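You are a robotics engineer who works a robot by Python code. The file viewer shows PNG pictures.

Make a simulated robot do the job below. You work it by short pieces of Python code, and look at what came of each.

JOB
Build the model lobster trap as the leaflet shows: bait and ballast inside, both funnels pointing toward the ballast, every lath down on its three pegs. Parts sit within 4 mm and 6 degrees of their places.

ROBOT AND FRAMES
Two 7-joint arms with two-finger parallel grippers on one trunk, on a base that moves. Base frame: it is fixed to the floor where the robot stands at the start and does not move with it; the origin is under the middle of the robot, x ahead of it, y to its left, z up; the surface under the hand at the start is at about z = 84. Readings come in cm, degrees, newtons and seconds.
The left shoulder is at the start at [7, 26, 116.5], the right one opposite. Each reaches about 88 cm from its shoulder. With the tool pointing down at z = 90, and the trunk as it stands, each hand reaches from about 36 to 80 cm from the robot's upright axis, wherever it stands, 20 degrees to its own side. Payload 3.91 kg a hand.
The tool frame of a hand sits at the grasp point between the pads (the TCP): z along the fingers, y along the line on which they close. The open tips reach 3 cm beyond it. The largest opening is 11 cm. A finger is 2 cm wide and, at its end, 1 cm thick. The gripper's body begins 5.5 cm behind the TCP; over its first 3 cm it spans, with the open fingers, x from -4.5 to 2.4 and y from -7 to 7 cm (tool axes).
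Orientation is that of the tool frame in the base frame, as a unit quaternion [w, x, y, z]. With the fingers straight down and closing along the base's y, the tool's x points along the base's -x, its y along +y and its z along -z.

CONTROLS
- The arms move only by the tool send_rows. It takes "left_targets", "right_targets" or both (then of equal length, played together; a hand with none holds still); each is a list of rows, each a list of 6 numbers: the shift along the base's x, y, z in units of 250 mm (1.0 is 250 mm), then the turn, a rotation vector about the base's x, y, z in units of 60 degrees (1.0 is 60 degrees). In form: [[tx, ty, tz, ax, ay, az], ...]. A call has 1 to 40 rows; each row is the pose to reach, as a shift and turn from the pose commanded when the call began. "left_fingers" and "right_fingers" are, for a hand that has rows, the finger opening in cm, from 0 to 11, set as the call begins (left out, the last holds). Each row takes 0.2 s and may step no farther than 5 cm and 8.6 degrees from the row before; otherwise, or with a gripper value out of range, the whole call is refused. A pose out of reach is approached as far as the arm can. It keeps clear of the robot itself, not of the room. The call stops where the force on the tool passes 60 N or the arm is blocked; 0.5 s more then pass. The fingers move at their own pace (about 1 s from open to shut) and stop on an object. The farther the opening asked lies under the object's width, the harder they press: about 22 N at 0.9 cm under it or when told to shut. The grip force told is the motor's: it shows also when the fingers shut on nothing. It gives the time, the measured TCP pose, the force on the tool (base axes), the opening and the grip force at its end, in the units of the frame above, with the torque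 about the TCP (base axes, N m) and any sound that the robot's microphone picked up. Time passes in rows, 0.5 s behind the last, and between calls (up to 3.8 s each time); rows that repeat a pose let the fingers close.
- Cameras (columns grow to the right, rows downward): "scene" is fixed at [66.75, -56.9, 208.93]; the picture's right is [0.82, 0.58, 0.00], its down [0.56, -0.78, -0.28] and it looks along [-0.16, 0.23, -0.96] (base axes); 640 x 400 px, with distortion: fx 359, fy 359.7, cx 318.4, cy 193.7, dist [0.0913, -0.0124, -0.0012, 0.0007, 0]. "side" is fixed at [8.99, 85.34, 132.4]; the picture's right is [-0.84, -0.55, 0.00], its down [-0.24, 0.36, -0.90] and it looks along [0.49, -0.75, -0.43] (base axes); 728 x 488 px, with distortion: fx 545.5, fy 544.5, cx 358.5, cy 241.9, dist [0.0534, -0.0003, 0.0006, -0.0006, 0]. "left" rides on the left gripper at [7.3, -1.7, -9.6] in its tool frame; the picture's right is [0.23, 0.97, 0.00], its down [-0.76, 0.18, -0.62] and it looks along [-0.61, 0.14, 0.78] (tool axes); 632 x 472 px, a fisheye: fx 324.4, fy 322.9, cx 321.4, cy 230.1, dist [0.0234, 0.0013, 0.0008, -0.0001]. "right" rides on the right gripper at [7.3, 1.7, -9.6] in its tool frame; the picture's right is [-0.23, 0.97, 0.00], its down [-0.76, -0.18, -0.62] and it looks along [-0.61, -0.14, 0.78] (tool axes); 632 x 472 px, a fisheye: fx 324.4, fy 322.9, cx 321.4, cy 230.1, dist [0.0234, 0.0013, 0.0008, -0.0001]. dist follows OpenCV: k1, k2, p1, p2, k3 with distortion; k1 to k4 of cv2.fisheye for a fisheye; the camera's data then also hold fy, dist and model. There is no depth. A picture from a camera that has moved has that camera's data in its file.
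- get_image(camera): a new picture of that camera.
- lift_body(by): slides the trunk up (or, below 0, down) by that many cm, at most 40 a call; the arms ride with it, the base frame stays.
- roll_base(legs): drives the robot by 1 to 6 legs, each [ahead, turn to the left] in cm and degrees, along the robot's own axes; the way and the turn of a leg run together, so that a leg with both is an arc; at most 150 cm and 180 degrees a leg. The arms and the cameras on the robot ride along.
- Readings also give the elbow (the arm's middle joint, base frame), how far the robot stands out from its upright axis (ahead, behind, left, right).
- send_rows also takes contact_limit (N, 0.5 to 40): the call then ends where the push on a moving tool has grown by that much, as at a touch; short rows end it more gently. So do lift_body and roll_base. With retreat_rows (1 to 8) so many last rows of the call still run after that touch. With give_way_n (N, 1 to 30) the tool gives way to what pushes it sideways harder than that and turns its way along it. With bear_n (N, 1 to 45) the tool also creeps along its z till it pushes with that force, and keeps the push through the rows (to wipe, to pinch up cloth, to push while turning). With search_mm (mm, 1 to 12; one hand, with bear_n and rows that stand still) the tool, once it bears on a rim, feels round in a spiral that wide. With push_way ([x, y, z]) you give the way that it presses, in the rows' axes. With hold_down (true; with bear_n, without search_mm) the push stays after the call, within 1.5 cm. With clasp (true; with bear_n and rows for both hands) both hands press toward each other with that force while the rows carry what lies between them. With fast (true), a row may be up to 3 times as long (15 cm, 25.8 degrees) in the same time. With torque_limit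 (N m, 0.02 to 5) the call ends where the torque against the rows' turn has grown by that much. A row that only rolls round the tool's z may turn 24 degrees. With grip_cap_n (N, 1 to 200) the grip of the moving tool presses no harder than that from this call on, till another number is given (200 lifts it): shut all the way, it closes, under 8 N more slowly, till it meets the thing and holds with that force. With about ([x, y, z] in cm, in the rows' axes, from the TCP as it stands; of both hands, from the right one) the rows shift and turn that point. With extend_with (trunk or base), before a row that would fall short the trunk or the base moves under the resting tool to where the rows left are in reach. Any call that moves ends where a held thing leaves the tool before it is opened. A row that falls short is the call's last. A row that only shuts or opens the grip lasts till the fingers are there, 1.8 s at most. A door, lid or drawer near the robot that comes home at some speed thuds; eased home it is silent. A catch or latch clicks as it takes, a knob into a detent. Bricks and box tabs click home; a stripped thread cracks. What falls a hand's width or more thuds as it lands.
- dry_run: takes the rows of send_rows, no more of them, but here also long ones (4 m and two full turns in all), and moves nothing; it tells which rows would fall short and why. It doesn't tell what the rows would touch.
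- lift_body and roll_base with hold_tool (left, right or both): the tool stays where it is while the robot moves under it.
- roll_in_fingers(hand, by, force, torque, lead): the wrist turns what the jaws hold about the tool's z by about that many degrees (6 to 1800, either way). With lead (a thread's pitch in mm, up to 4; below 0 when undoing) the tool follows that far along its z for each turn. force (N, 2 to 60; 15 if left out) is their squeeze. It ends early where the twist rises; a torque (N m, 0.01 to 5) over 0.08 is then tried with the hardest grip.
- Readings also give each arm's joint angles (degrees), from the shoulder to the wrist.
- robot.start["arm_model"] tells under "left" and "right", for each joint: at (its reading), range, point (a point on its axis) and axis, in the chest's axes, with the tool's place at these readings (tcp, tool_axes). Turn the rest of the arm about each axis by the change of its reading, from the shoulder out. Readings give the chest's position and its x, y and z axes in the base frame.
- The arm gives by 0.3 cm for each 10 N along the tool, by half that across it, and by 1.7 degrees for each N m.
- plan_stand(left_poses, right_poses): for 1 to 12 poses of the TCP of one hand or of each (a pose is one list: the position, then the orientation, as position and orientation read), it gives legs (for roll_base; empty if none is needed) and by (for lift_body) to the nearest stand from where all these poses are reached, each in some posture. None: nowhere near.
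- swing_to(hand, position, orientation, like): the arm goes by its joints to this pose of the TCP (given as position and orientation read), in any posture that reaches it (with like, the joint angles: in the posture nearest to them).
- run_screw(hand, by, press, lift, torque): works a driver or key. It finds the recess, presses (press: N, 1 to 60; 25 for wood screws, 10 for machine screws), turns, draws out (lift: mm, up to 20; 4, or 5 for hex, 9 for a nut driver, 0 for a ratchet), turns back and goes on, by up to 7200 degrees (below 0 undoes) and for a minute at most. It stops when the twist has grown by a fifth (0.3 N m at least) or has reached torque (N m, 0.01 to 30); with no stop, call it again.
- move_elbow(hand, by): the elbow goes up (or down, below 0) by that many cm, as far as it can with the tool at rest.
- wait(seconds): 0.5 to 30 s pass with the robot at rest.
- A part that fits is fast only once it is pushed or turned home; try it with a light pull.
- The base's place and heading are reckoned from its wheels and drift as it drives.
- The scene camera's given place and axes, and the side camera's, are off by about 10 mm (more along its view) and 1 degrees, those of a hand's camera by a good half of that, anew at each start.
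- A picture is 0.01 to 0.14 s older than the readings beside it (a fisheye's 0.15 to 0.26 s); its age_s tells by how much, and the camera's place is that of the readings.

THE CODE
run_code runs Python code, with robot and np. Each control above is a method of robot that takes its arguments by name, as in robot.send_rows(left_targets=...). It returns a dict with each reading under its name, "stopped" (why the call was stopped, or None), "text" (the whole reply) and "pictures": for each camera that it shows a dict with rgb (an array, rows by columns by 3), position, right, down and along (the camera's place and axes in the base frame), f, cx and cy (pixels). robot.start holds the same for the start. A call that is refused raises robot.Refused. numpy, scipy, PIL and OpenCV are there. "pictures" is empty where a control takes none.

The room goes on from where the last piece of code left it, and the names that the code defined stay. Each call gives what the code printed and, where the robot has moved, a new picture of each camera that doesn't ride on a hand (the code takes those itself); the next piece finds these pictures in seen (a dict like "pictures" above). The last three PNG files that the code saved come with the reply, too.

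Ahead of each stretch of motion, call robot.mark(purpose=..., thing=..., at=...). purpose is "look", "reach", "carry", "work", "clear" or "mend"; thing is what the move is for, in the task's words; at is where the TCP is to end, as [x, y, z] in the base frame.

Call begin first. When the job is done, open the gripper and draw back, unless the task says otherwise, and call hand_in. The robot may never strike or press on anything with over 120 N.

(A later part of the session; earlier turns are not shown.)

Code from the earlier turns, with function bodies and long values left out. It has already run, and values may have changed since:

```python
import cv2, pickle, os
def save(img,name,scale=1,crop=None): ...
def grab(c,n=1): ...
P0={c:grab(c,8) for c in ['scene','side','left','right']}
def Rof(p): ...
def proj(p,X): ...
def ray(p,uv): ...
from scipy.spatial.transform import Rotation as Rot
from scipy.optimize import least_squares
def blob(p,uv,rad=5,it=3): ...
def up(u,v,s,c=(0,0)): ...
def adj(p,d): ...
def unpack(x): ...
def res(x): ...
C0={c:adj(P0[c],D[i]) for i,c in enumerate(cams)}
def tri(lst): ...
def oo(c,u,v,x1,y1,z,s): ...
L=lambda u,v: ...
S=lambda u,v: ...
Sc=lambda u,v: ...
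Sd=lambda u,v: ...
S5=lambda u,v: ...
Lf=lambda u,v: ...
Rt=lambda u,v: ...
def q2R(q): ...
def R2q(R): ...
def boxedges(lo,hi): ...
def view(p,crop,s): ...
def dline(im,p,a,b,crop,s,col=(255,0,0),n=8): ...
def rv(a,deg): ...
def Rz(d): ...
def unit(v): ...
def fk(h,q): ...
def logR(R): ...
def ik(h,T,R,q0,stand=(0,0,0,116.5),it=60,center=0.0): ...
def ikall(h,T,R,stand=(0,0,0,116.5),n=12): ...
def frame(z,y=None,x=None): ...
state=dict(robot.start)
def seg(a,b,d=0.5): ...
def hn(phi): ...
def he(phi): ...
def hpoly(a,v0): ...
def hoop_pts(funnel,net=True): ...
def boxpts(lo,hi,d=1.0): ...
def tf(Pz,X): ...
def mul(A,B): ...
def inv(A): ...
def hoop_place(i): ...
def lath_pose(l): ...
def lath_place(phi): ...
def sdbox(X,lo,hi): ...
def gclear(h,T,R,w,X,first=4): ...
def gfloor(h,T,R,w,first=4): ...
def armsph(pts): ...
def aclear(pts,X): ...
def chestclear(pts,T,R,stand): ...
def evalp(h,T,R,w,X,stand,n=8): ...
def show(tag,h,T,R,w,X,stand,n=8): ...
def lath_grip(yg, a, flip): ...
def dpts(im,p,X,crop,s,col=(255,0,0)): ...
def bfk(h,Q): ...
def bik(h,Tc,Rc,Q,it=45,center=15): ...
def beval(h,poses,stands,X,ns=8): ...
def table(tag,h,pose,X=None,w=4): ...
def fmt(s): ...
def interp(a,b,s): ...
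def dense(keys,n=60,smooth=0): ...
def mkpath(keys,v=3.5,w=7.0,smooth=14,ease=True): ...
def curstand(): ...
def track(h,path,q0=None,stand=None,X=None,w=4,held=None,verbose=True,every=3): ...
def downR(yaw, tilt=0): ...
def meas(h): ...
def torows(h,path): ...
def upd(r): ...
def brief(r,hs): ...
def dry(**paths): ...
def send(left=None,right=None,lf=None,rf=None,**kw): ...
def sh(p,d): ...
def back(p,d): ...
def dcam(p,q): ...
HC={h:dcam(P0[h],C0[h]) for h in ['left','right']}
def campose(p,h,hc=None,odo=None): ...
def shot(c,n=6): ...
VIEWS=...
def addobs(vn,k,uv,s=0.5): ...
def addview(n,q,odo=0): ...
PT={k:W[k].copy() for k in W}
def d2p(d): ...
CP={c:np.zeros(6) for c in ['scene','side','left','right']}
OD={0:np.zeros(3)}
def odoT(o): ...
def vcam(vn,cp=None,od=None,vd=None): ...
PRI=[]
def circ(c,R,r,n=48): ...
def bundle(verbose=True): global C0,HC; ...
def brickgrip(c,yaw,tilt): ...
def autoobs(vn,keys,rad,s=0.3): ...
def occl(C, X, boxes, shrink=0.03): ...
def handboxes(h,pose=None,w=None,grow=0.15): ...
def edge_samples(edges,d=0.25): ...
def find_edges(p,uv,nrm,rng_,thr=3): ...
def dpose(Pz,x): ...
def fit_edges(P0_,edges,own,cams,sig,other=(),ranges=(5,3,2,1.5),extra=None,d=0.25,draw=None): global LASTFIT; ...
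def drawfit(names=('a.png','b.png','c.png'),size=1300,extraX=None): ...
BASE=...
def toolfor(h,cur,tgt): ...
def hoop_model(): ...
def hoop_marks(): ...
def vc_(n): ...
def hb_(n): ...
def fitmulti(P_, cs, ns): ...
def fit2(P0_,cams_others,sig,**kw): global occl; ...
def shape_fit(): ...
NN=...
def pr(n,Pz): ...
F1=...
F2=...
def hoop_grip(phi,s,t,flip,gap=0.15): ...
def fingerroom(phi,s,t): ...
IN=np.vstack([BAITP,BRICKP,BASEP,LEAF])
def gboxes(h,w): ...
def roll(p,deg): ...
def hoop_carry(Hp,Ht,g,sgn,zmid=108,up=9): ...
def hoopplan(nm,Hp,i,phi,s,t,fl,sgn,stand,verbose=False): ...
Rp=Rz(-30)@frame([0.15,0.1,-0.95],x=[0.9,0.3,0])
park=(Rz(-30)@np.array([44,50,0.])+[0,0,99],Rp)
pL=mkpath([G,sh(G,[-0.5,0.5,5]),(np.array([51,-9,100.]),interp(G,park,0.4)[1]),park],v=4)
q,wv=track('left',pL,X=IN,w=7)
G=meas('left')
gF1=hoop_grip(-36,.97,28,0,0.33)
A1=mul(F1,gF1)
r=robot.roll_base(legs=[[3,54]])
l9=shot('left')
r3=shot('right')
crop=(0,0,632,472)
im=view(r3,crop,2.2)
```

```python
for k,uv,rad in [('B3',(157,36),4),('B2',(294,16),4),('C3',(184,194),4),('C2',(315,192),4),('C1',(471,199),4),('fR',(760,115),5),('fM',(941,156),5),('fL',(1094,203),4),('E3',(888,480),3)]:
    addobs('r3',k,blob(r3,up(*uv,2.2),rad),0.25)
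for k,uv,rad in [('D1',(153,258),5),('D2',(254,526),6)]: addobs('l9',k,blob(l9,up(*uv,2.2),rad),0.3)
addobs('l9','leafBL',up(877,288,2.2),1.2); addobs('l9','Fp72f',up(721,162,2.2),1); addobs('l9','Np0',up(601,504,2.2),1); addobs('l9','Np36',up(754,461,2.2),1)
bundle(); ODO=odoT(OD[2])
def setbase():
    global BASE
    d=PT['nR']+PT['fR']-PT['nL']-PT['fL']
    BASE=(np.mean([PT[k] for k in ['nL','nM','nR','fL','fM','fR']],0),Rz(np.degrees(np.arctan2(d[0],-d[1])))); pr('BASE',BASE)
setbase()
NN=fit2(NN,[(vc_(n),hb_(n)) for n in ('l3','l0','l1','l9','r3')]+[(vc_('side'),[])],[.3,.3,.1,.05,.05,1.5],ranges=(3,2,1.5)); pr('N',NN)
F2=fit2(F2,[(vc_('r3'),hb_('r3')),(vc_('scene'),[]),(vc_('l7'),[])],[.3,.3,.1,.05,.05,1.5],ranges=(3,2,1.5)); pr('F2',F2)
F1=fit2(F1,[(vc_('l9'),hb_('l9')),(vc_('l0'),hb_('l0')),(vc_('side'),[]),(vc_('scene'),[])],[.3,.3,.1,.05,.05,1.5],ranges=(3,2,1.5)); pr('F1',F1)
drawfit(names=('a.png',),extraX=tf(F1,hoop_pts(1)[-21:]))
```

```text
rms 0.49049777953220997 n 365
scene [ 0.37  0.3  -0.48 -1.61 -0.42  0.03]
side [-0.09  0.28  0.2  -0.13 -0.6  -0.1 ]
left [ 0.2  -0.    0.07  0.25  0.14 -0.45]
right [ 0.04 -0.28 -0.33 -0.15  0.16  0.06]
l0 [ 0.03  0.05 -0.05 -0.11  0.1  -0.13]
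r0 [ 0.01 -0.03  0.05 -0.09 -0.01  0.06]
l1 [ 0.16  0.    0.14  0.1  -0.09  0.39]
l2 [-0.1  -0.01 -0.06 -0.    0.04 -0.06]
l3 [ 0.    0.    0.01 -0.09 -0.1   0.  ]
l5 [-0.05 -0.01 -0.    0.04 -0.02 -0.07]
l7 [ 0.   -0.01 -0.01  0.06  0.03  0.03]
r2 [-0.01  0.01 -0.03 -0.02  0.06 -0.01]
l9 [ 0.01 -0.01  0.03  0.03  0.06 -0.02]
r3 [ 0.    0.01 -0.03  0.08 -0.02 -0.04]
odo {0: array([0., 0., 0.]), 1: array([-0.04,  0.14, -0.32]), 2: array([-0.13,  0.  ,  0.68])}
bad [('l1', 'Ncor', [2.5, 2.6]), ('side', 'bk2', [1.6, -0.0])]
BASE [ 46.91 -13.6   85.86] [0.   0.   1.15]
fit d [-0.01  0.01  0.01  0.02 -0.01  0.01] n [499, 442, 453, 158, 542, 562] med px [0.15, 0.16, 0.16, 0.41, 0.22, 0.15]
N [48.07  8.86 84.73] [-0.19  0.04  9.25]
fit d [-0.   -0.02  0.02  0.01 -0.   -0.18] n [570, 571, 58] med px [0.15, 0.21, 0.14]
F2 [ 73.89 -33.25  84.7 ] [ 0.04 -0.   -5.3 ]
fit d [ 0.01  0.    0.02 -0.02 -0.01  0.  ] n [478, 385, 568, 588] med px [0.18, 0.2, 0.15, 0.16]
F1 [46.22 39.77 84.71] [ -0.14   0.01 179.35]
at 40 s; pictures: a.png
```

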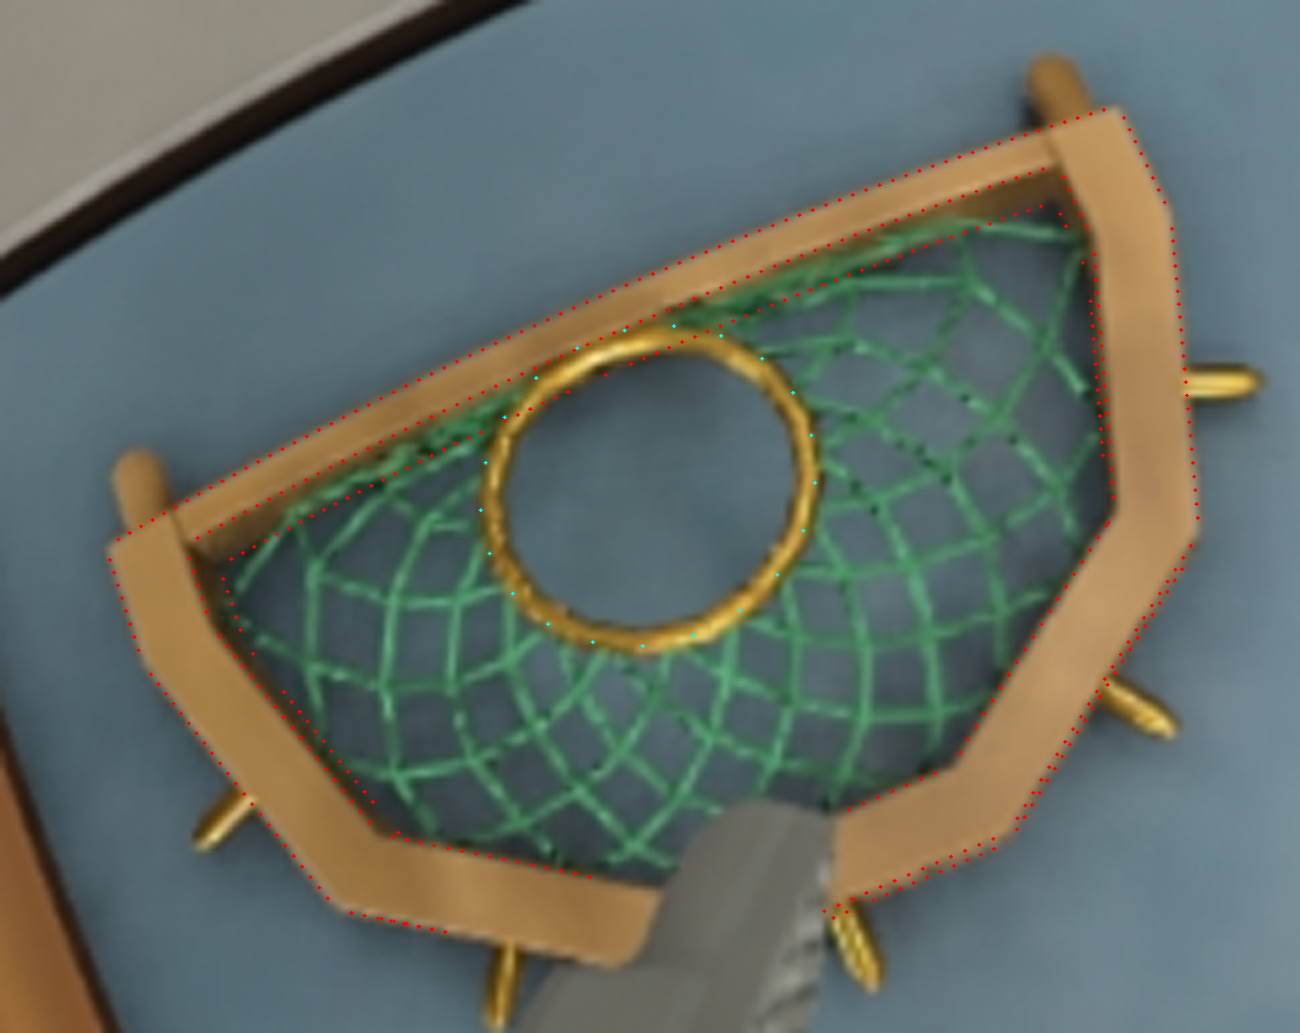

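```python
def rawmeas(h): return (np.array(state[h+'_position'],float),q2R(state[h+'_orientation']))
def meas(h): return mul(ODO,rawmeas(h))
def torows(h,path,ref=None):
    T0,R0=ref or meas(h); Ro=ODO[1]
    return [list(map(float,np.r_[Ro.T@(T-T0)/25,Ro.T@np.degrees(Rot.from_matrix(R@R0.T).as_rotvec())/60])) for T,R in path]
def curstand():
    c=tf(ODO,state['chest position']); ax=ODO[1]@np.array(state['chest axes'])[0]
    return (c[0],c[1],np.degrees(np.arctan2(ax[1],ax[0])),c[2])
def shot(c,n=6):
    p=grab(c,n)
    if c in HC:
        q=campose(p,c); q['raw']={k:v for k,v in p.items() if k!='rgb'}; q['hand']=c; q['tool']=rawmeas(c); q['w']=state[c+'_gripper_width']; return q
    q=dict(C0[c]); q['rgb']=p['rgb']; return q
def addview(n,q,odo): VIEWS[n]=dict(cam=q['hand'],raw=dict(q['raw'],rgb=q['rgb']),odo=odo,tool=q['tool'],w=q['w'])
def toolfor(h,cur,tgt): return mul(tgt,mul(inv(cur),meas(h)))
def mark(purpose,thing,pose): robot.mark(purpose=purpose,thing=thing,at=[round(float(v),1) for v in tf(inv(ODO),pose[0])])
ST=curstand(); print(ST)
XT=np.vstack([IN,tf(F1,hoop_pts(1)),tf(NN,hoop_pts(0)),tf(F2,hoop_pts(1))])
G=meas('left'); o=np.array([ST[0],ST[1],0]); Rs=Rz(ST[2])
for pp,z in [((24,50,92),[0.0,0.1,-1]),((28,48,95),[0.2,0.2,-0.95]),((20,52,92),[0.1,0.3,-0.95])]:
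    park=(o+Rs@np.array(pp,float),Rs@frame(z,x=[0.8,0.6,0]))
    pL=mkpath([G,(o+Rs@np.array([45,30,101.]),interp(G,park,0.5)[1]),park],v=4)
    q,wv=track('left',pL,X=XT,w=7,verbose=False); _,_,pts,_=ik('left',*park,q,ST); print(park[0],np.round(q),wv,len(pL),'elbow',pts[3],proj(C0['side'],[pts[3],pts[4],pts[5],park[0]]).round().tolist()); dry(left=pL)
A1=mul(F1,gF1); GR=meas('right'); pre=back(A1,5)
d=logR(pre[1]@GR[1].T); print(np.degrees(d))
pR=mkpath([GR,(np.array([52,-5,117.]),interp(GR,pre,0.6)[1]),back(A1,13),pre],v=4)
q,wv=track('right',pR,X=XT,w=3.2); print(wv); dry(right=pR)
```

```text
(np.float64(2.8550630416672504), np.float64(-0.23061454293226016), np.float64(23.570318472258364), np.float64(129.05))
[ 4.86 55.19 92.  ] [  78.   90. -107.  134.  -72.  -25.  -11.] [ 0.   4.  21.7 16.2 20.3 99. ] 16 elbow [-13.58  62.26 127.46] [[4280.0, 398.0], [736.0, 291.0], [729.0, 391.0], [665.0, 635.0]]
DRY every row is in reach
[ 9.33 54.96 95.  ] [ 115.   82. -145.  142.  -71.  -37.    3.] [ 0.9  2.  24.  16.  18.6 99. ] 15 elbow [ -9.    63.57 129.8 ] [[3164.0, 89.0], [699.0, 215.0], [706.0, 320.0], [601.0, 563.0]]
DRY left hand would fall short: row 12 (row 12: joint 3, 4 at its end (1 is at the shoulder); short by 1.0 cm and 0.0 degrees; another posture of the arm reaches the last pose; with extend_with the robot looks for a place from which the rows are in reach)
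[ 0.39 55.43 92.  ] [  90.   92. -128.  142.  -75.  -46.   -5.] [ 1.9  2.  20.8 15.7 17.9 99. ] 17 elbow [-15.32  61.59 127.12] [[4940.0, 480.0], [813.0, 308.0], [829.0, 397.0], [749.0, 687.0]]
DRY left hand would fall short: row 11, 12, 13, 14, 15, 16, 17 (row 11: joint 3, 4 at its end (1 is at the shoulder); short by 1.8 cm and 0.0 degrees; another posture of the arm reaches the last pose; with extend_with the robot looks for a place from which the rows are in reach)
[  35.67   20.54 -163.54]
   0 [ 57.7 -30.3 129.5] [ -6 138   9 109 -71  46 126] e0.0 m9 arm40.7 grip32.3 chest29.7 held99.0 [ 35. -42. 157.]
   3 [ 56.5 -25.  126.9] [ -9 133  18 115 -67  44 159] e0.0 m13 arm37.6 grip29.2 chest27.6 held99.0 [ 37. -43. 155.]
   6 [ 55.3 -19.7 124.3] [-60 116  76 118 -68  39 170] e16.0 m2 arm26.1 grip26.9 chest24.3 held99.0 [ 48. -44. 138.]
   9 [ 54.1 -14.4 121.6] [-64  77 145 142 -82  51 170] e31.8 m2 arm37.0 grip25.3 chest23.1 held99.0 [ 28. -58. 129.]
  12 [ 52.9  -9.1 119. ] [-64  84 145 142 -82  33 170] e40.0 m2 arm38.1 grip23.9 chest23.5 held99.0 [ 32. -57. 130.]
  15 [ 51.4  -2.8 115.7] [-57 145  47  76  82 113  19] e23.8 m2 arm26.2 grip23.3 chest22.0 held99.0 [ 54. -28. 145.]
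  18 [ 49.1   6.4 110.2] [-64 145 130 142  82 113 170] e45.9 m2 arm37.0 grip23.1 chest11.8 held99.0 [ 53. -28. 145.]
  21 [ 46.8  15.6 104.6] [-64 145 113 142  82 113 170] e53.5 m2 arm36.2 grip22.1 chest12.0 held99.0 [ 54. -27. 144.]
  24 [44.9 24.6 98.6] [-64 145 101 142  82 113 170] e62.7 m2 arm35.5 grip15.2 chest12.0 held99.0 [ 54. -27. 144.]
  27 [47.4 27.4 91.8] [-64 145  95 142  82 113 170] e69.4 m2 arm35.3 grip7.4 chest12.2 held99.0 [ 54. -27. 144.]
[69.4  2.  26.1  7.4 11.7 99. ]
DRY right hand would fall short: row 6, 7, 8, 9, 10, 11, 12, 13, 14, 15, 16, 17, 18, 19, 20, 21, 22, 23, 24, 25, 26, 27, 28 (row 6: joint 7 at its end (1 is at the shoulder); short by 1.3 cm and 4.0 degrees; the last pose is in reach with the trunk moved by -50.0 cm; with extend_with the robot looks for a place from which the rows are in reach)
at 40 s; pictures: scene, side
```

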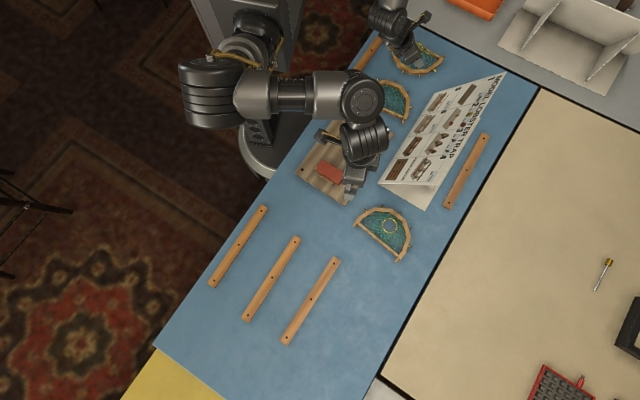

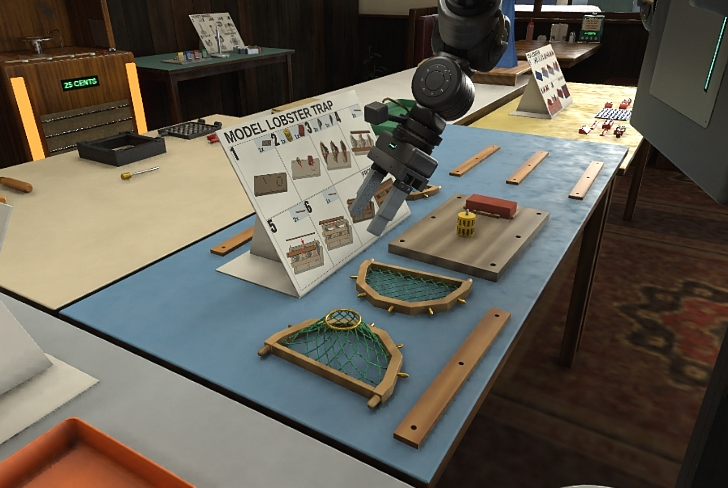

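```python
park=(o+Rs@np.array([26,48,92.]),Rs@frame([0,0.1,-1],x=[0.8,0.6,0]))
pL=mkpath([G,(o+Rs@np.array([45,30,101.]),interp(G,park,0.5)[1]),park],v=4)
q,wv=track('left',pL,X=XT,w=7,verbose=False); print(q,wv)
if dry(left=pL):
    mark('clear','ballast',park); r=send(left=pL)
pre=back(A1,9)
qg,e,_,_=ik('right',*pre,[78,0,-105,75,-62,-30,-24],curstand(),80,8); print(qg,e)
dry(right=[pre])
q0=np.array(state['right_joint angles']); ST=curstand(); o3=np.array([ST[0],ST[1],ST[3]]); Rs=Rz(ST[2])
for s in np.linspace(0,1,11):
    t,R,pts,_=fk('right',q0+(qg-q0)*s); T=o3+Rs@t; pw=pts@Rs.T+o3
    print('%.1f'%s,np.round(T),np.round((Rs@R)[:,2],2),'arm %.1f grip %.1f chest %.1f'%(aclear(pw,XT),min(gclear('right',T,Rs@R,11,XT,0)),chestclear(pw,T,Rs@R,ST)))
```

```text
[  81.55   83.97 -110.53  134.64  -73.75  -24.37   -4.49] [ 0.   5.1 21.7 16.2 20.3 99. ]
DRY every row is in reach
t 43.6 stopped: None
  left [8.27, 54.27, 91.9] F [0.3, 0.6, -0.1] M [0.01, 0.01, 0.03] w 6.49 g 0.0 q [99, 83, -130, 135, -71, -24, -4]
  extra {"left joints allow a turn about the tool's z of": [160.0, -170.0]}
  chest [2.93, -0.23, 128.71] base [2.45, 0.07, 22.9]
[  90.58  -10.16 -110.4    94.05  -70.54  -28.92    2.43] 0.003114922105191437
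DRY right hand would fall short: row 1 (row 1: joint 7 at its end (1 is at the shoulder); short by 56.4 cm and 140.0 degrees; another posture of the arm reaches the last pose; with extend_with the robot looks for a place from which the rows are in reach)
0.0 [ 58. -31. 130.] [-0. -0. -1.] arm 41.1 grip 29.0 chest 29.9
0.1 [ 58. -38. 123.] [ 0.03  0.16 -0.99] arm 40.3 grip 28.8 chest 34.3
0.2 [ 58. -40. 114.] [ 0.02  0.3  -0.95] arm 36.8 grip 25.8 chest 38.1
0.3 [ 59. -36. 104.] [-0.03  0.41 -0.91] arm 30.5 grip 15.5 chest 39.2
0.4 [ 59. -27.  97.] [-0.11  0.48 -0.87] arm 21.5 grip 6.0 chest 36.1
0.5 [ 58. -16.  92.] [-0.19  0.5  -0.85] arm 11.3 grip 1.1 chest 33.3
0.6 [56. -4. 90.] [-0.24  0.45 -0.86] arm 7.8 grip 1.2 chest 31.5
0.7 [53.  6. 90.] [-0.22  0.37 -0.9 ] arm 10.6 grip 0.2 chest 28.9
0.8 [50. 15. 91.] [-0.1   0.29 -0.95] arm 15.6 grip 0.8 chest 27.4
0.9 [47. 21. 93.] [ 0.12  0.24 -0.96] arm 19.0 grip 3.9 chest 26.5
1.0 [46. 26. 95.] [ 0.38  0.27 -0.88] arm 20.4 grip 2.9 chest 22.4
at 44 s; pictures: scene, side
```

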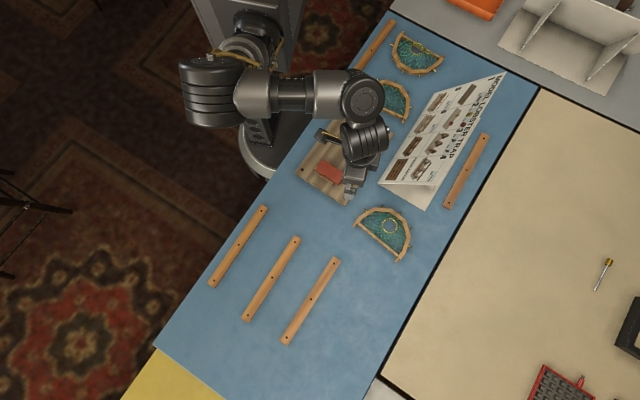

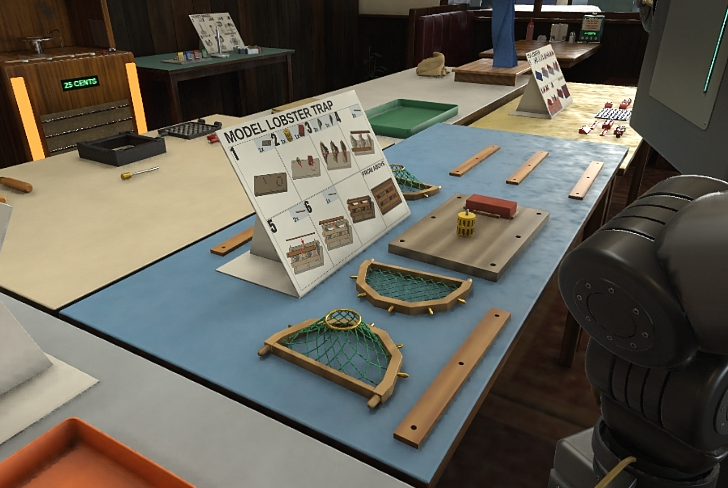

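```python
def swingcheck(h,pose,qlike,X,w,verbose=False):
    ST=curstand(); qg,e,_,_=ik(h,*pose,qlike,ST,80,8); q0=np.array(state[h+'_joint angles']); o3=np.array([ST[0],ST[1],ST[3]]); Rs=Rz(ST[2]); wv=[99,99,99,999,0]
    a=meas(h)[0]; b=pose[0]
    for s in np.linspace(0,1,21):
        t,R,pts,_=fk(h,q0+(qg-q0)*s); T=o3+Rs@t; pw=pts@Rs.T+o3
        u=np.clip((T-a)@(b-a)/((b-a)@(b-a)),0,1)
        v=[aclear(pw,X),min(gclear(h,T,Rs@R,w,X,0)),chestclear(pw,T,Rs@R,ST),T[2]]
        wv=[min(x,y) for x,y in zip(wv,v)]+[max(wv[4],np.linalg.norm(T-a-u*(b-a)))]
        if verbose and int(s*20)%2==0: print('%.1f'%s,np.round(T),np.round(v,1))
    print('swing',pose[0],np.round(qg),'e%.2f'%e,'arm,grip,chest,zmin,dev',np.round(wv,1)); return qg
for T in [(48,15,110),(50,5,114),(50,12,115),(52,-8,118)]:
    qg=swingcheck('right',(np.array(T,float),A1[1]),[100,0,-110,95,-70,-20,0],XT,11)
    p=mkpath([(np.array(T,float),A1[1]),back(A1,12),back(A1,4)],v=4); q,wv=track('right',p+[A1],qg,X=XT,w=3,verbose=False); print('   ',np.round(q),wv)
```

```text
swing [ 48.  15. 110.] [ 118.    4. -112.  124.  -66.  -15.   16.] e0.00 arm,grip,chest,zmin,dev [ 16.    7.6  17.8 104.2  19.5]
    [  78.  -10. -110.   76.  -61.  -34.  -19.] [ 0.  11.5 11.7  2.4 18.1 99. ]
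swing [ 50.   5. 114.] [ 125.   21. -112.  138.  -67.  -12.   13.] e0.00 arm,grip,chest,zmin,dev [ 20.8  10.7  15.4 107.3  17.5]
    [  78.  -10. -109.   76.  -61.  -34.  -19.] [ 0.   6.9 11.7  2.4 15.8 99. ]
swing [ 50.  12. 115.] [ 124.   12. -110.  127.  -66.   -8.   12.] e0.00 arm,grip,chest,zmin,dev [ 18.1   9.   17.7 107.5  18.2]
    [  78.  -10. -109.   76.  -61.  -34.  -19.] [ 0.  11.5 11.7  2.4 18.  99. ]
swing [ 52.  -8. 118.] [ 157.   32. -145.  142.  -37.    3.  -11.] e4.38 arm,grip,chest,zmin,dev [ 23.4  13.5  14.9 112.   14. ]
    [  78.  -10. -110.   76.  -61.  -34.  -19.] [ 1.6  2.  11.7  2.4 15.2 99. ]
at 44 s; pictures: none, as the robot has not moved
```

```python
def swing(h,pose,qlike):
    p=mul(inv(ODO),pose); r=robot.swing_to(hand=h,position=[float(v) for v in p[0]],orientation=R2q(p[1]),like=[float(v) for v in qlike]); upd(r); brief(r,[h]); return r
Hi=(np.array([50,12,115.]),A1[1]); qg=swingcheck('right',Hi,[100,0,-110,95,-70,-20,0],XT,11)
mark('reach','first funnel hoop',A1)
r=swing('right',Hi,qg)
p=mkpath([meas('right'),back(A1,11),back(A1,4)],v=3.8)
keys,b,ro=hoop_carry(F1,hoop_place(1),gF1,1,108); pc=mkpath(keys,v=8,w=16,smooth=8,ease=False)
if dry(right=p+[A1]+pc+[b]):
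    r=send(right=p,rf=2.9)
    r4=shot('right'); addview('r4',r4,2); sd=shot('side')
    crop=(0,0,632,472); im=view(r4,crop,2.2); dpts(im,r4,tf(F1,hoop_pts(1)),crop,2.2); save(im,'a.png')
    crop=(250,200,450,400); im=view(sd,crop,6); T,R=meas('right')
    for lo,hi in gboxes('right',2.9)[:2]:
        for a_,b_ in boxedges((-1,lo[1],0),(1,hi[1],3)): dline(im,sd,T+R@a_,T+R@b_,crop,6)
    save(im,'b.png')
```

```text
swing [ 50.  12. 115.] [ 124.   12. -110.  127.  -66.   -8.   12.] e0.00 arm,grip,chest,zmin,dev [ 18.1   9.   17.7 107.5  18.2]
t 48.5 stopped: None
  right [50.35, 11.39, 114.98] F [0.7, -0.3, -0.4] M [-0.02, 0.0, 0.01] w 11.01 g 0.1 q [123, 12, -110, 127, -66, -9, 12]
  chest [2.88, -0.11, 129.03] base [2.45, 0.07, 22.9]
DRY every row is in reach
t 50.9 stopped: None
  right [48.14, 27.04, 90.78] F [0.1, 0.1, -0.3] M [0.0, -0.01, 0.0] w 2.89 g 0.1 q [89, -13, -120, 86, -59, -27, -4]
  extra {"right joints allow a turn about the tool's z of": [190.0, -180.0]}
  chest [2.91, -0.1, 129.05] base [2.45, 0.07, 22.9]
at 51 s; pictures: scene, side, a.png, b.png
```

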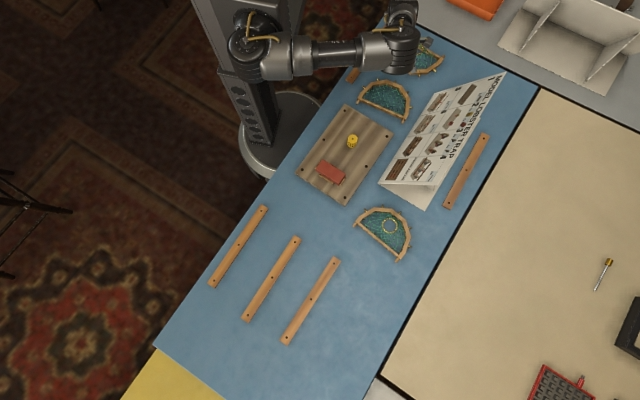

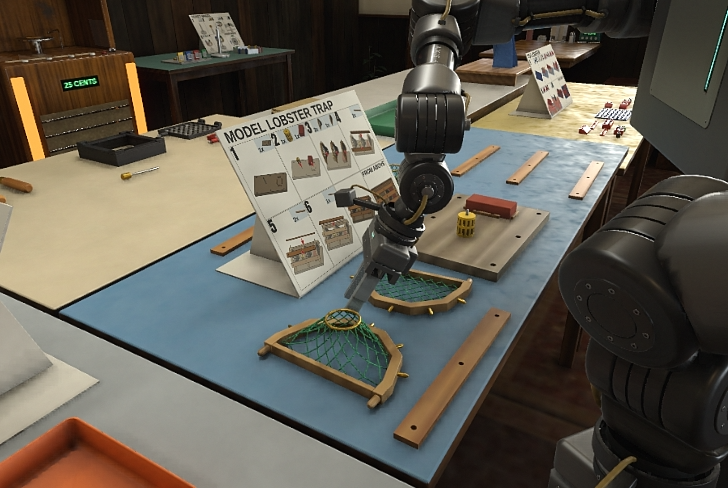

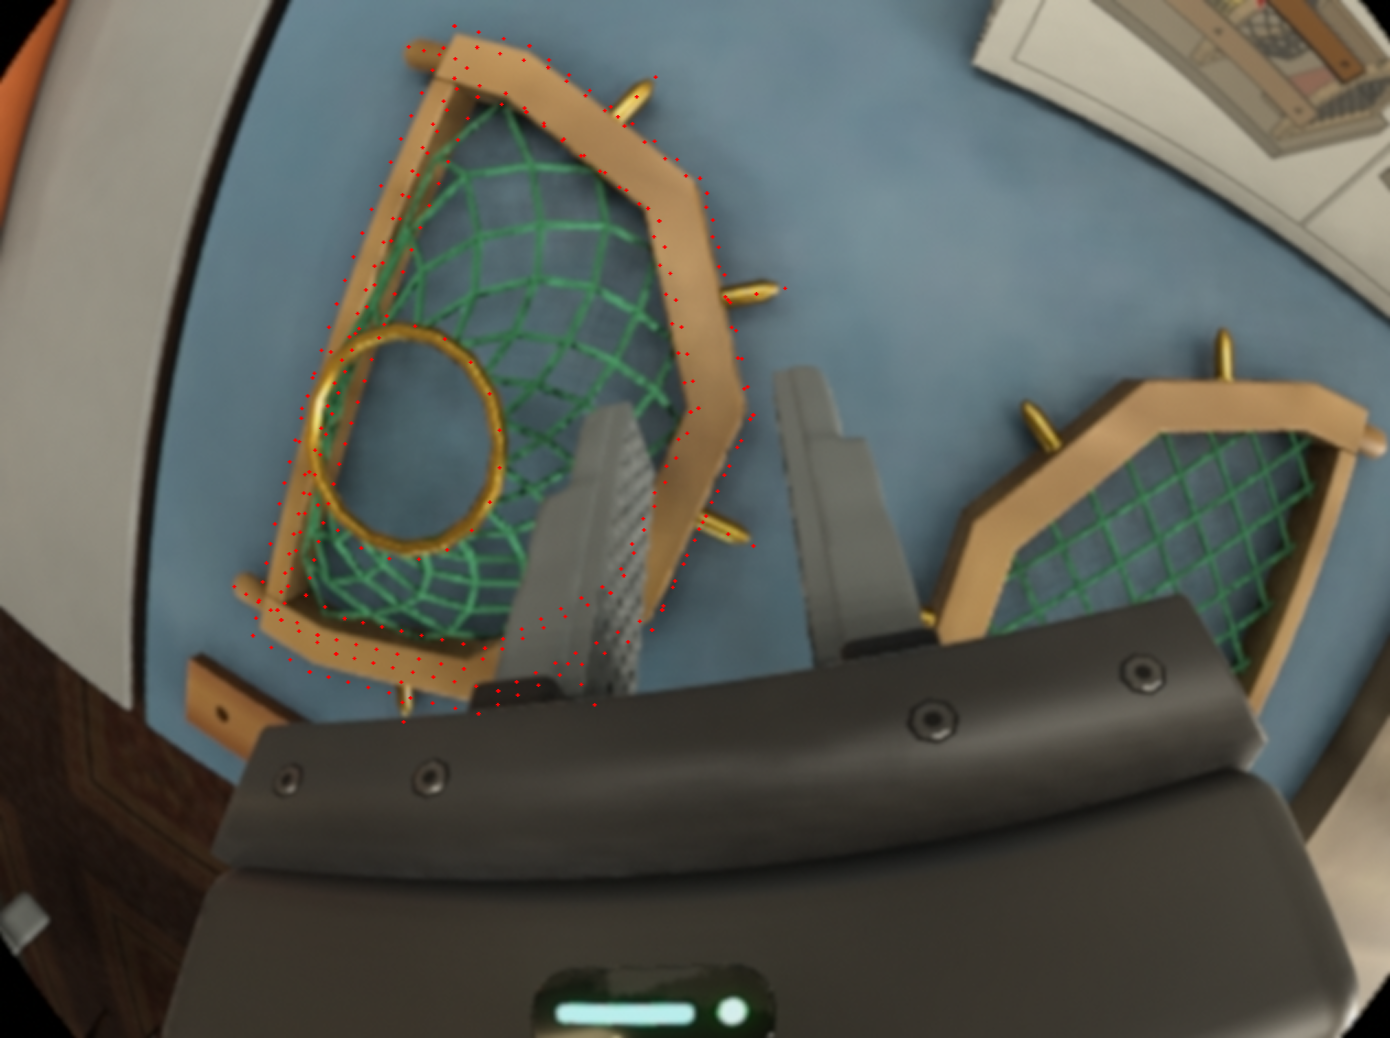

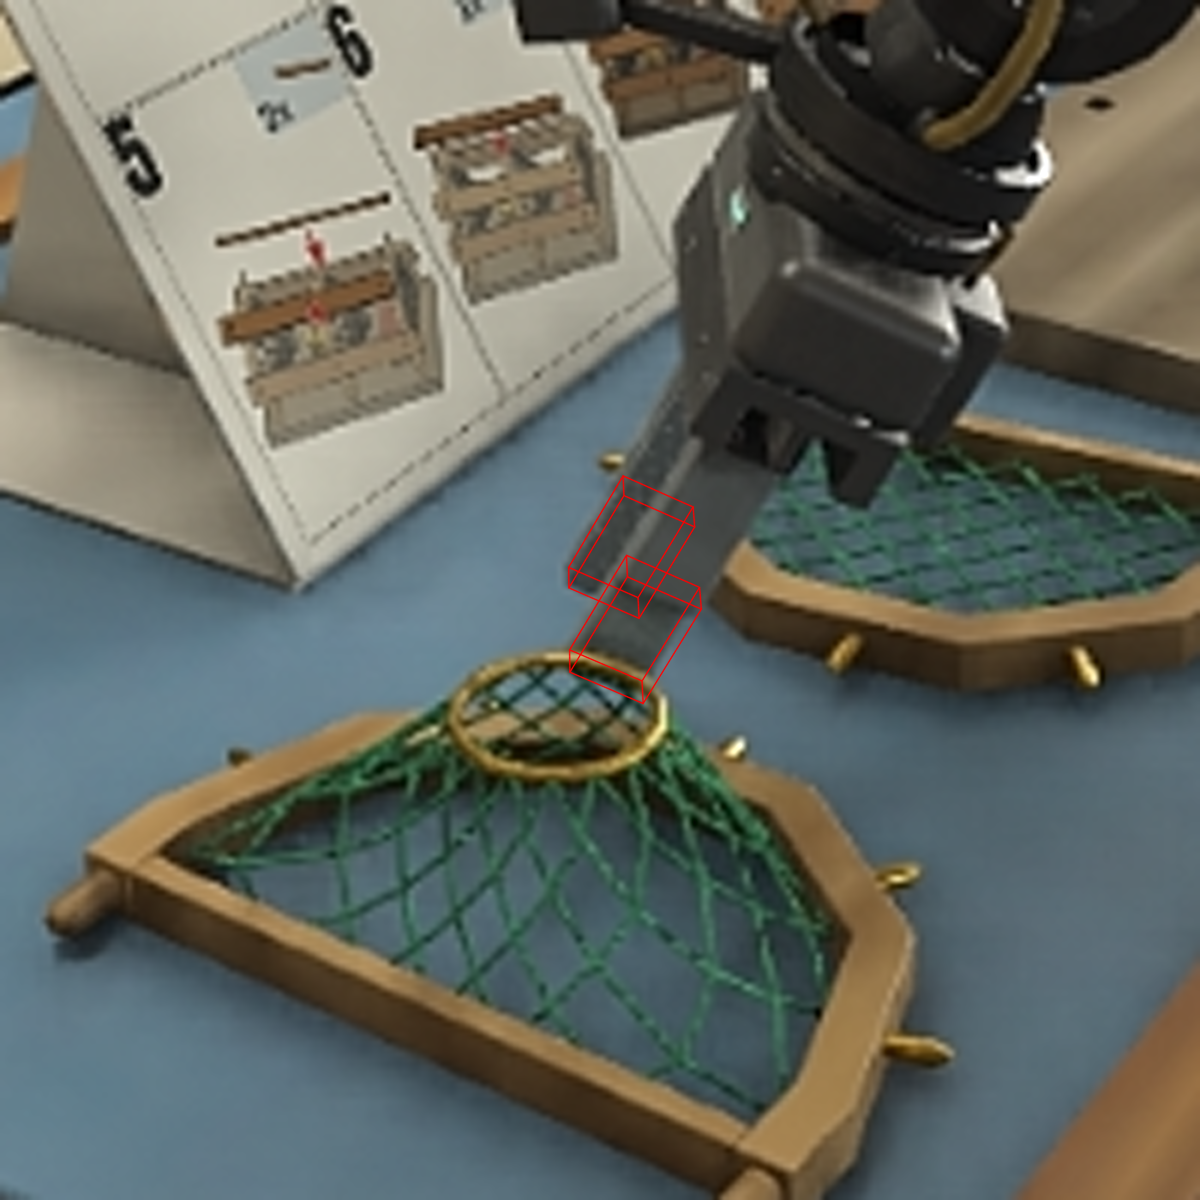

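```python
def setpose(p,Pz):
    q=dict(p); q['position']=Pz[0]; q['right'],q['down'],q['along']=Pz[1].T; return q
def getpose(p): return (np.array(p['position']),Rof(p).T)
def fit_cam(p,objs,occ,sig=(.4,.4,.4,.5,.5,.5),ranges=(7,4,2,1.5),holes=()):
    # objs: (pose,(edges,boxes)); fit as one body written in the camera's frame
    C=getpose(p); E=[];B=[]
    for Pz,(e,b) in objs:
        M=mul(inv(C),Pz); E+=[(tf(M,a),tf(M,c)) for a,c in e]; B+=[(mul(M,x[0]),x[1],x[2]) for x in b]
    ex=None
    if len(holes):
        Xh=tf(inv(C),np.array([h[0] for h in holes])); uh=np.array([h[1] for h in holes]); ex=lambda Pz:((proj(p,tf(Pz,Xh))-uh)/0.15).ravel()
    Pz=fit_edges(C,E,B,[p],sig,occ,ranges,extra=ex)
    return setpose(p,mul(C,mul(inv(Pz),C)))
HM=hoop_model()
r4f=fit_cam(r4,[(F1,HM),(NN,HM)],handboxes('right')); drawfit(names=('a.png',))
T,R=meas('right'); print('cam in tool (fit)',R.T@(r4f['position']-T),' (assumed)',R.T@(r4['position']-T))
# screws on the gripper's face, seen by both cameras
def ring(p,uv,rad): return blob(p,uv,rad)
sl=[blob(l9,up(*uv,2.2),r_) for uv,r_ in [((229,657),5),((453,710),6),((1000,777),4),((1150,779),3)]]
sr=[blob(r4,up(*uv,2.2),r_) for uv,r_ in [((287,779),3),((430,777),4),((933,720),6),((1142,673),5)]]
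print(np.array(sl),np.array(sr))
def nominal(h):
    sy=-1 if h=='left' else 1
    raws=[(v['raw'],v['tool']) for v in VIEWS.values() if v['cam']==h]
    t=np.mean([T[1].T@(r['position']-T[0]) for r,T in raws],0); R=Rot.from_matrix([T[1].T@Rof(r).T for r,T in raws]).mean().as_matrix(); return t,R
NL=nominal('left'); NR=nominal('right'); print(NL,NR)
cl=setpose(l9,mul(NL,HC['left'])); cr_=setpose(r4,mul(NR,HC['right']))
for c,s in ((cl,sl),(cr_,sr)):
    d=ray(c,s); print(c['position'],'\n',c['position']+d*((2.45-c['position'][0])/d[:,0])[:,None])
```

```text
fit d [-0.04 -0.11  0.49  0.16 -0.2  -0.15] n [695] med px [0.18]
cam in tool (fit) [  8.03   1.89 -10.09]  (assumed) [ 7.82  1.81 -9.64]
[[103.69 297.35]
 [205.45 321.8 ]
 [454.87 352.33]
 [522.75 353.54]] [[129.61 353.78]
 [194.63 352.72]
 [423.53 326.5 ]
 [519.15 305.11]]
(array([ 7.28, -1.66, -9.58]), array([[ 0.23, -0.76, -0.61],
       [ 0.97,  0.18,  0.14],
       [-0.  , -0.62,  0.78]])) (array([ 7.19,  1.76, -9.61]), array([[-0.23, -0.76, -0.61],
       [ 0.97, -0.18, -0.14],
       [-0.  , -0.62,  0.78]]))
[ 7.28 -1.46 -9.52] 
 [[ 2.45 -4.34 -6.41]
 [ 2.45 -2.36 -6.41]
 [ 2.45  2.48 -6.42]
 [ 2.45  4.46 -6.42]]
[ 7.6   1.89 -9.69] 
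 [[ 2.45 -3.97 -6.47]
 [ 2.45 -2.05 -6.47]
 [ 2.45  2.61 -6.47]
 [ 2.45  4.52 -6.47]]
at 51 s; pictures: a.png
```

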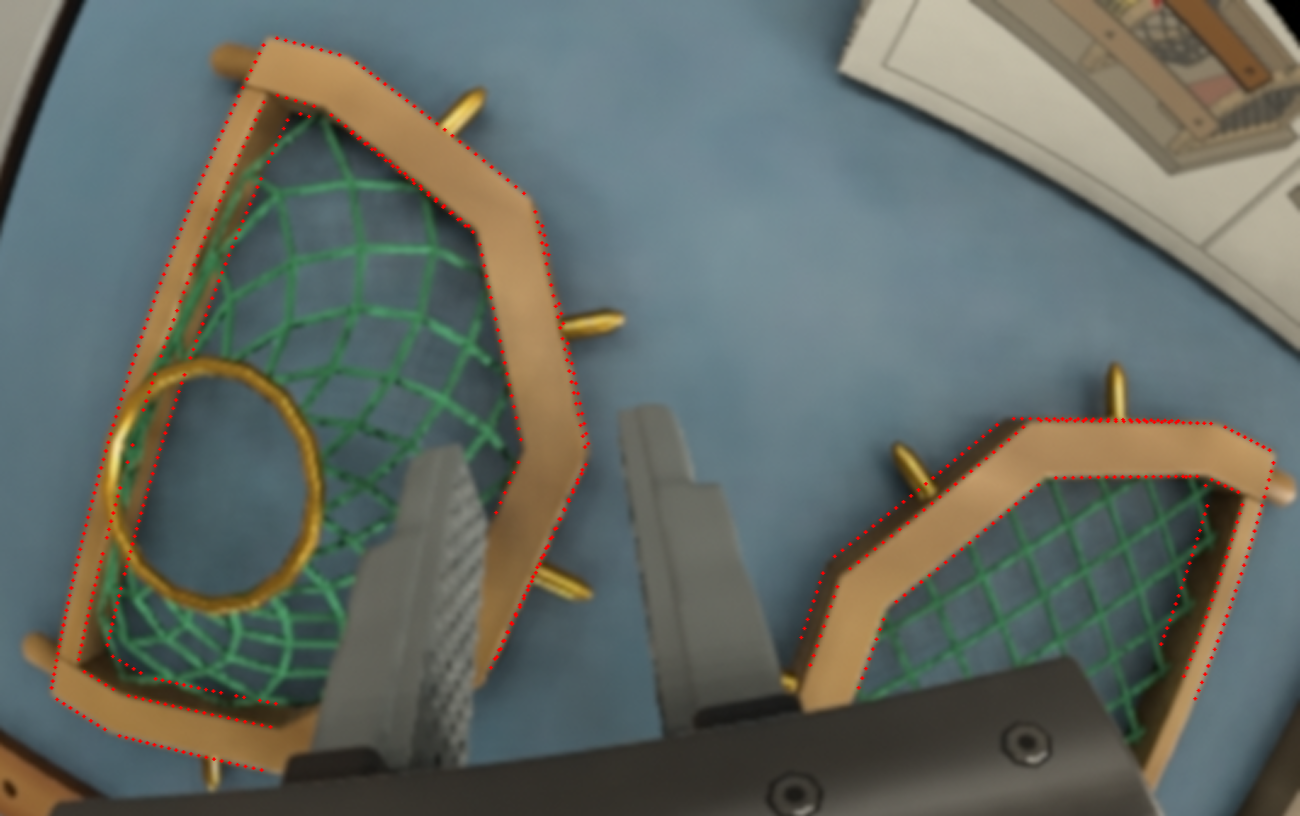

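```python
ims=[]
for p,cs in [(P0['left'],[(165,130,225,210),(405,185,465,265)]),(P0['right'],[(180,190,240,270),(425,140,485,220)])]:
    for c in cs:
        im=view(p,c,10); im=(255*(im/255.)**0.7).astype(np.uint8)
        for x in range(c[0],c[2],5):
            for y in range(c[1],c[3],5): cv2.circle(im,(int((x-c[0]+.5)*10),int((y-c[1]+.5)*10)),1,(255,0,0) if x%10==0 and y%10==0 else (255,255,0),-1)
        for x in range(-(-c[0]//10)*10,c[2],10): cv2.putText(im,str(x),(int((x-c[0])*10)-10,12),0,0.4,(255,255,255),1)
        for y in range(-(-c[1]//10)*10,c[3],10): cv2.putText(im,str(y),(0,int((y-c[1])*10)+10),0,0.4,(255,255,255),1)
        ims.append(im)
save(np.hstack(ims[:2]),'a.png'); save(np.hstack(ims[2:]),'b.png')
```

```text
at 51 s; pictures: a.png, b.png
```

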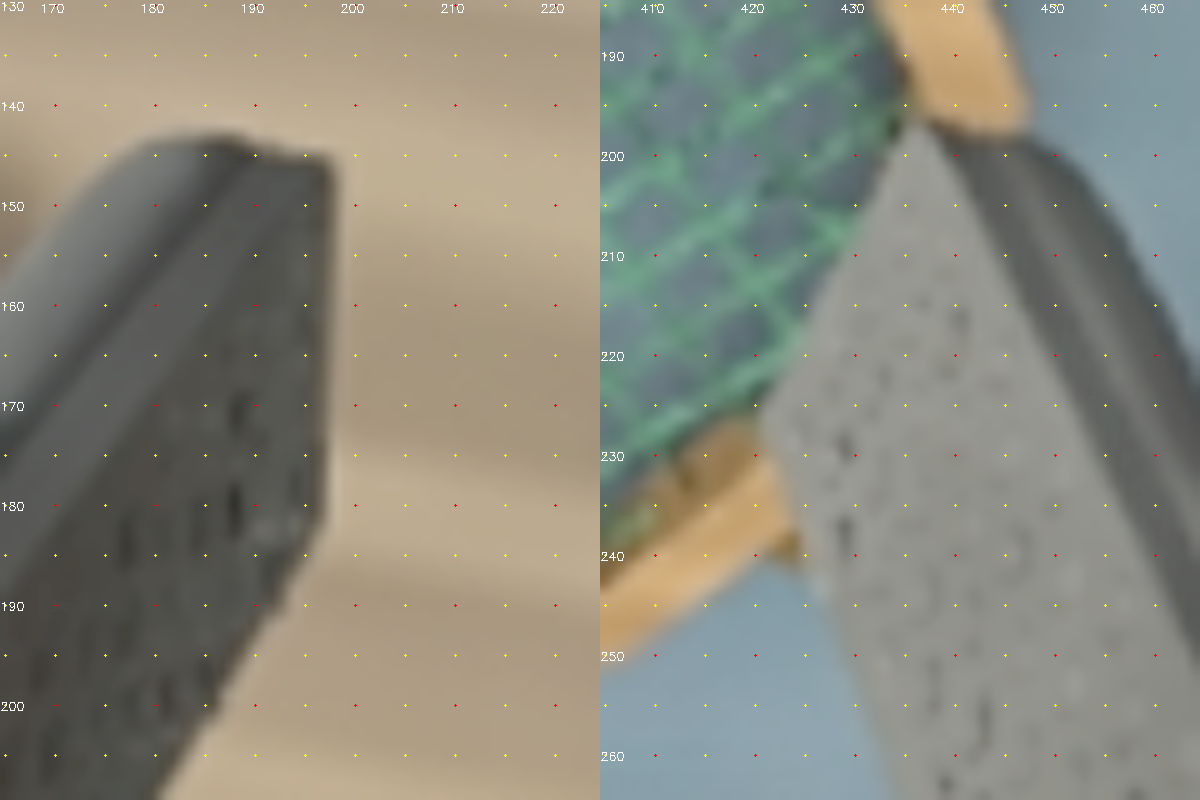

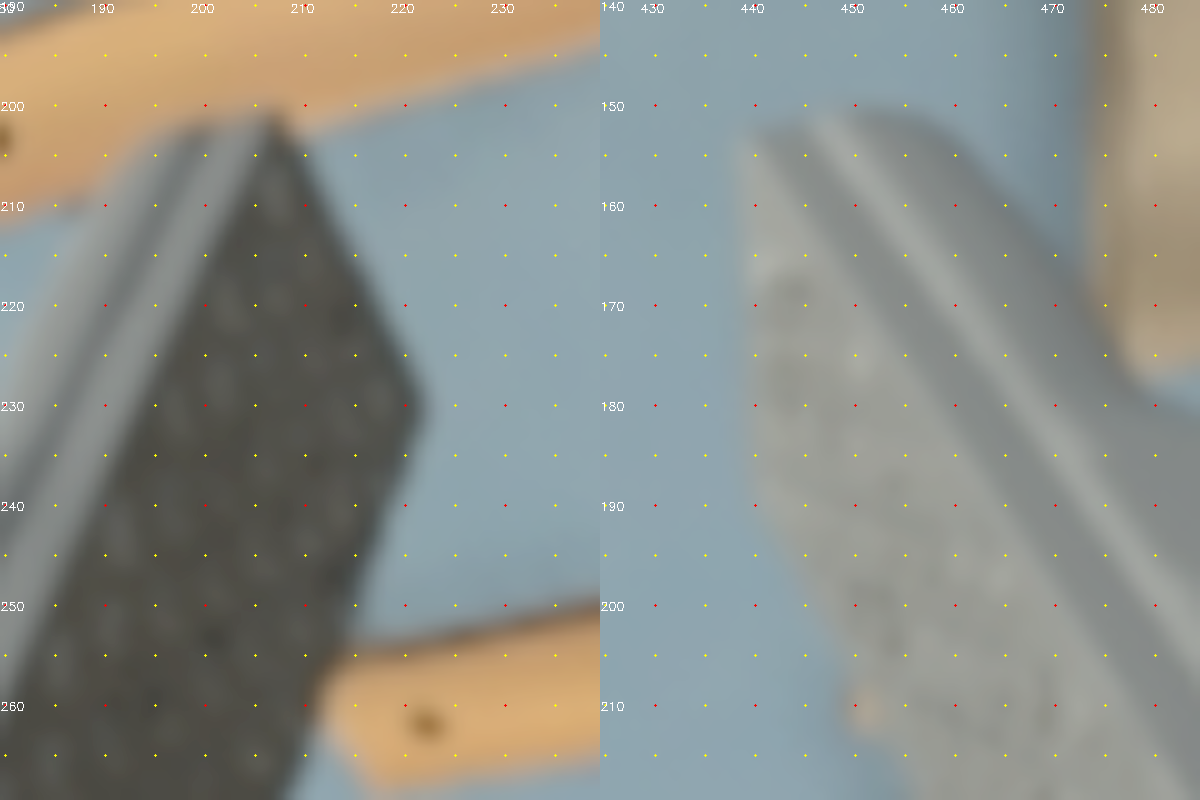

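```python
NOM={'left':(np.array([7.27,-1.69,-9.59]),NL[1]),'right':(np.array([7.27,1.69,-9.59]),NR[1])}
pads={'left':np.array([(198.2,144.8),(197.0,182.0),(436.2,195.8),(420.7,225.5)]),'right':np.array([(207.0,199.8),(222.3,230.0),(438.2,152.5),(439.6,189.3)])}
scr={'left':np.array(sl),'right':np.array(sr)}
def toolres(cp,g):
    a,zt,xs_,zs_,y1,y2=g; r=[]
    for h in ('left','right'):
        c=setpose(P0[h],mul(NOM[h],d2p(cp[h])))
        r+=[((proj(c,[[a,-5.505,zt],[-a,-5.505,zt],[a,5.505,zt],[-a,5.505,zt]])-pads[h])/0.6).ravel(),((proj(c,[[xs_,y,zs_] for y in (-y2,-y1,y1,y2)])-scr[h])/0.7).ravel()]
    return np.concatenate(r)
def rs(x):
    cp={'left':x[:6],'right':x[6:12]}
    return np.r_[toolres(cp,x[12:]),(x[3:6]-CP['left'][3:])/0.12,(x[9:12]-CP['right'][3:])/0.2,(x[13]-3)/0.5]
s=least_squares(rs,np.r_[CP['left'],CP['right'],.95,3,2.45,-6.4,2.42,4.4]); print(s.x[:6],s.x[6:12],s.x[12:],np.round(s.fun,1))
GEO=s.x[12:].copy()
def rs(x):
    cp={'left':x[:6],'right':x[6:12]}
    return np.r_[toolres(cp,x[12:]),(x[3:6]-CP['left'][3:])/0.12,(x[9:12]-CP['right'][3:])/0.2,(x[13]-3)/0.02]
s=least_squares(rs,s.x); print(s.x[:6],s.x[6:12],s.x[12:],np.round(s.fun,1))
for h,x in (('left',s.x[:6]),('right',s.x[6:12])): print(h,mul(NOM[h],d2p(x))[0],'bundle',mul(NOM[h],HC[h])[0])
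GEO3=s.x[12:].copy()
```

```text
[ 0.12 -0.03  0.13  0.21  0.18 -0.47] [-0.1  -0.29 -0.41 -0.04  0.28  0.03] [ 0.96  3.    2.28 -6.28  2.48  4.52] [ 0.1  0.  -0.2  0.1  0.7 -0.9  0.   1.4 -0.2  0.1 -0.   0.1 -0.1 -0.3 -0.1 -0.3  0.5  0.2  0.3 -0.3  0.1  0.7 -0.2 -1.3 -0.2  0.2 -0.1  0.1  0.   0.1 -0.2
  0.  -0.3  0.3 -0.1  0.6  0.6 -0.2  0. ]
[ 0.12 -0.03  0.13  0.21  0.18 -0.47] [-0.1  -0.29 -0.41 -0.04  0.28  0.03] [ 0.96  3.    2.28 -6.28  2.48  4.52] [ 0.1  0.  -0.2  0.1  0.7 -0.9  0.   1.4 -0.2  0.1 -0.   0.1 -0.1 -0.3 -0.1 -0.3  0.5  0.2  0.3 -0.3  0.1  0.7 -0.2 -1.3 -0.2  0.2 -0.1  0.1  0.   0.1 -0.2
  0.  -0.3  0.3 -0.1  0.6  0.6 -0.2  0. ]
left [ 7.24 -1.56 -9.47] bundle [ 7.27 -1.49 -9.54]
right [ 7.76  1.7  -9.73] bundle [ 7.68  1.82 -9.67]
at 51 s; pictures: none, as the robot has not moved
```

```python
GEO=GEO3
PRI[:]=PRI[:2]+[lambda cp,od,pt:toolres(cp,GEO)*0.7]
print(r4['raw']['age_s'],r4['raw']['position'])
rr=robot.get_image(camera='right'); print(rr['text'][:600]); print(rr.keys())
r5=shot('right'); print(r5['raw']['position'],np.abs(r5['rgb'].astype(int)-r4['rgb']).mean())
r5f=fit_cam(r5,[(F1,HM),(NN,HM)],handboxes('right'))
T,R=meas('right'); print('cam in tool (fit)',R.T@(r5f['position']-T),' (assumed)',R.T@(r5['position']-T))
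```

```text
0.195 [ 50.82  26.81 102.69]
taken
dict_keys(['stopped', 'text', 'taken', 'pictures'])
[ 50.82  26.81 102.69] 5.345501010155188
fit d [-0.04 -0.11  0.49  0.16 -0.19 -0.15] n [695] med px [0.18]
cam in tool (fit) [  8.03   1.9  -10.09]  (assumed) [ 7.82  1.81 -9.64]
at 51 s; pictures: none, as the robot has not moved
```

```python
def wait(s=0.5):
    r=robot.wait(seconds=s); upd(r); return r
r=wait(); brief(r,['right'])
r5=shot('right'); print(r5['raw']['position'],np.abs(r5['rgb'].astype(int)-r4['rgb']).mean())
r5f=fit_cam(r5,[(F1,HM),(NN,HM)],handboxes('right'))
T,R=meas('right'); print('cam in tool (fit)',R.T@(r5f['position']-T),' (assumed)',R.T@(r5['position']-T))
CAMT={'left':np.array([7.24,-1.56,-9.47]),'right':np.array([7.76,1.70,-9.73])}
Tv=r5f['position']-R@CAMT['right']; print('tool by vision - reading',Tv-T)
sd=shot('side'); crop=(335,255,395,325); im=view(sd,crop,16); im=(255*(im/255.)**0.7).astype(np.uint8)
for TT,col in ((T,(255,0,0)),(Tv,(0,255,0))):
    for lo,hi in gboxes('right',2.89)[:2]:
        for a_,b_ in boxedges((-1,lo[1],2.99),(1,hi[1],3)): dline(im,sd,TT+R@a_,TT+R@b_,crop,16,col)
save(im,'b.png')
```

```text
t 51.4 stopped: None
  right [48.14, 27.01, 90.81] F [0.6, 0.4, 0.2] M [0.0, 0.01, 0.02] w 2.89 g 0.1 q [89, -12, -120, 86, -59, -27, -3]
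  extra {'left_mean force': [-0.11, 0.22, -0.27], 'right_mean force': [0.24, 0.33, 0.08]}
  chest [2.91, -0.11, 129.05] base [2.45, 0.07, 22.9]
[ 50.82  26.77 102.72] 5.25213093577916
fit d [-0.04  0.01  0.27  0.05 -0.12 -0.07] n [693] med px [0.21]
cam in tool (fit) [ 8.    1.85 -9.84]  (assumed) [ 7.83  1.77 -9.64]
tool by vision - reading [ 0.21 -0.03  0.21]
at 51 s; pictures: scene, side, b.png
```

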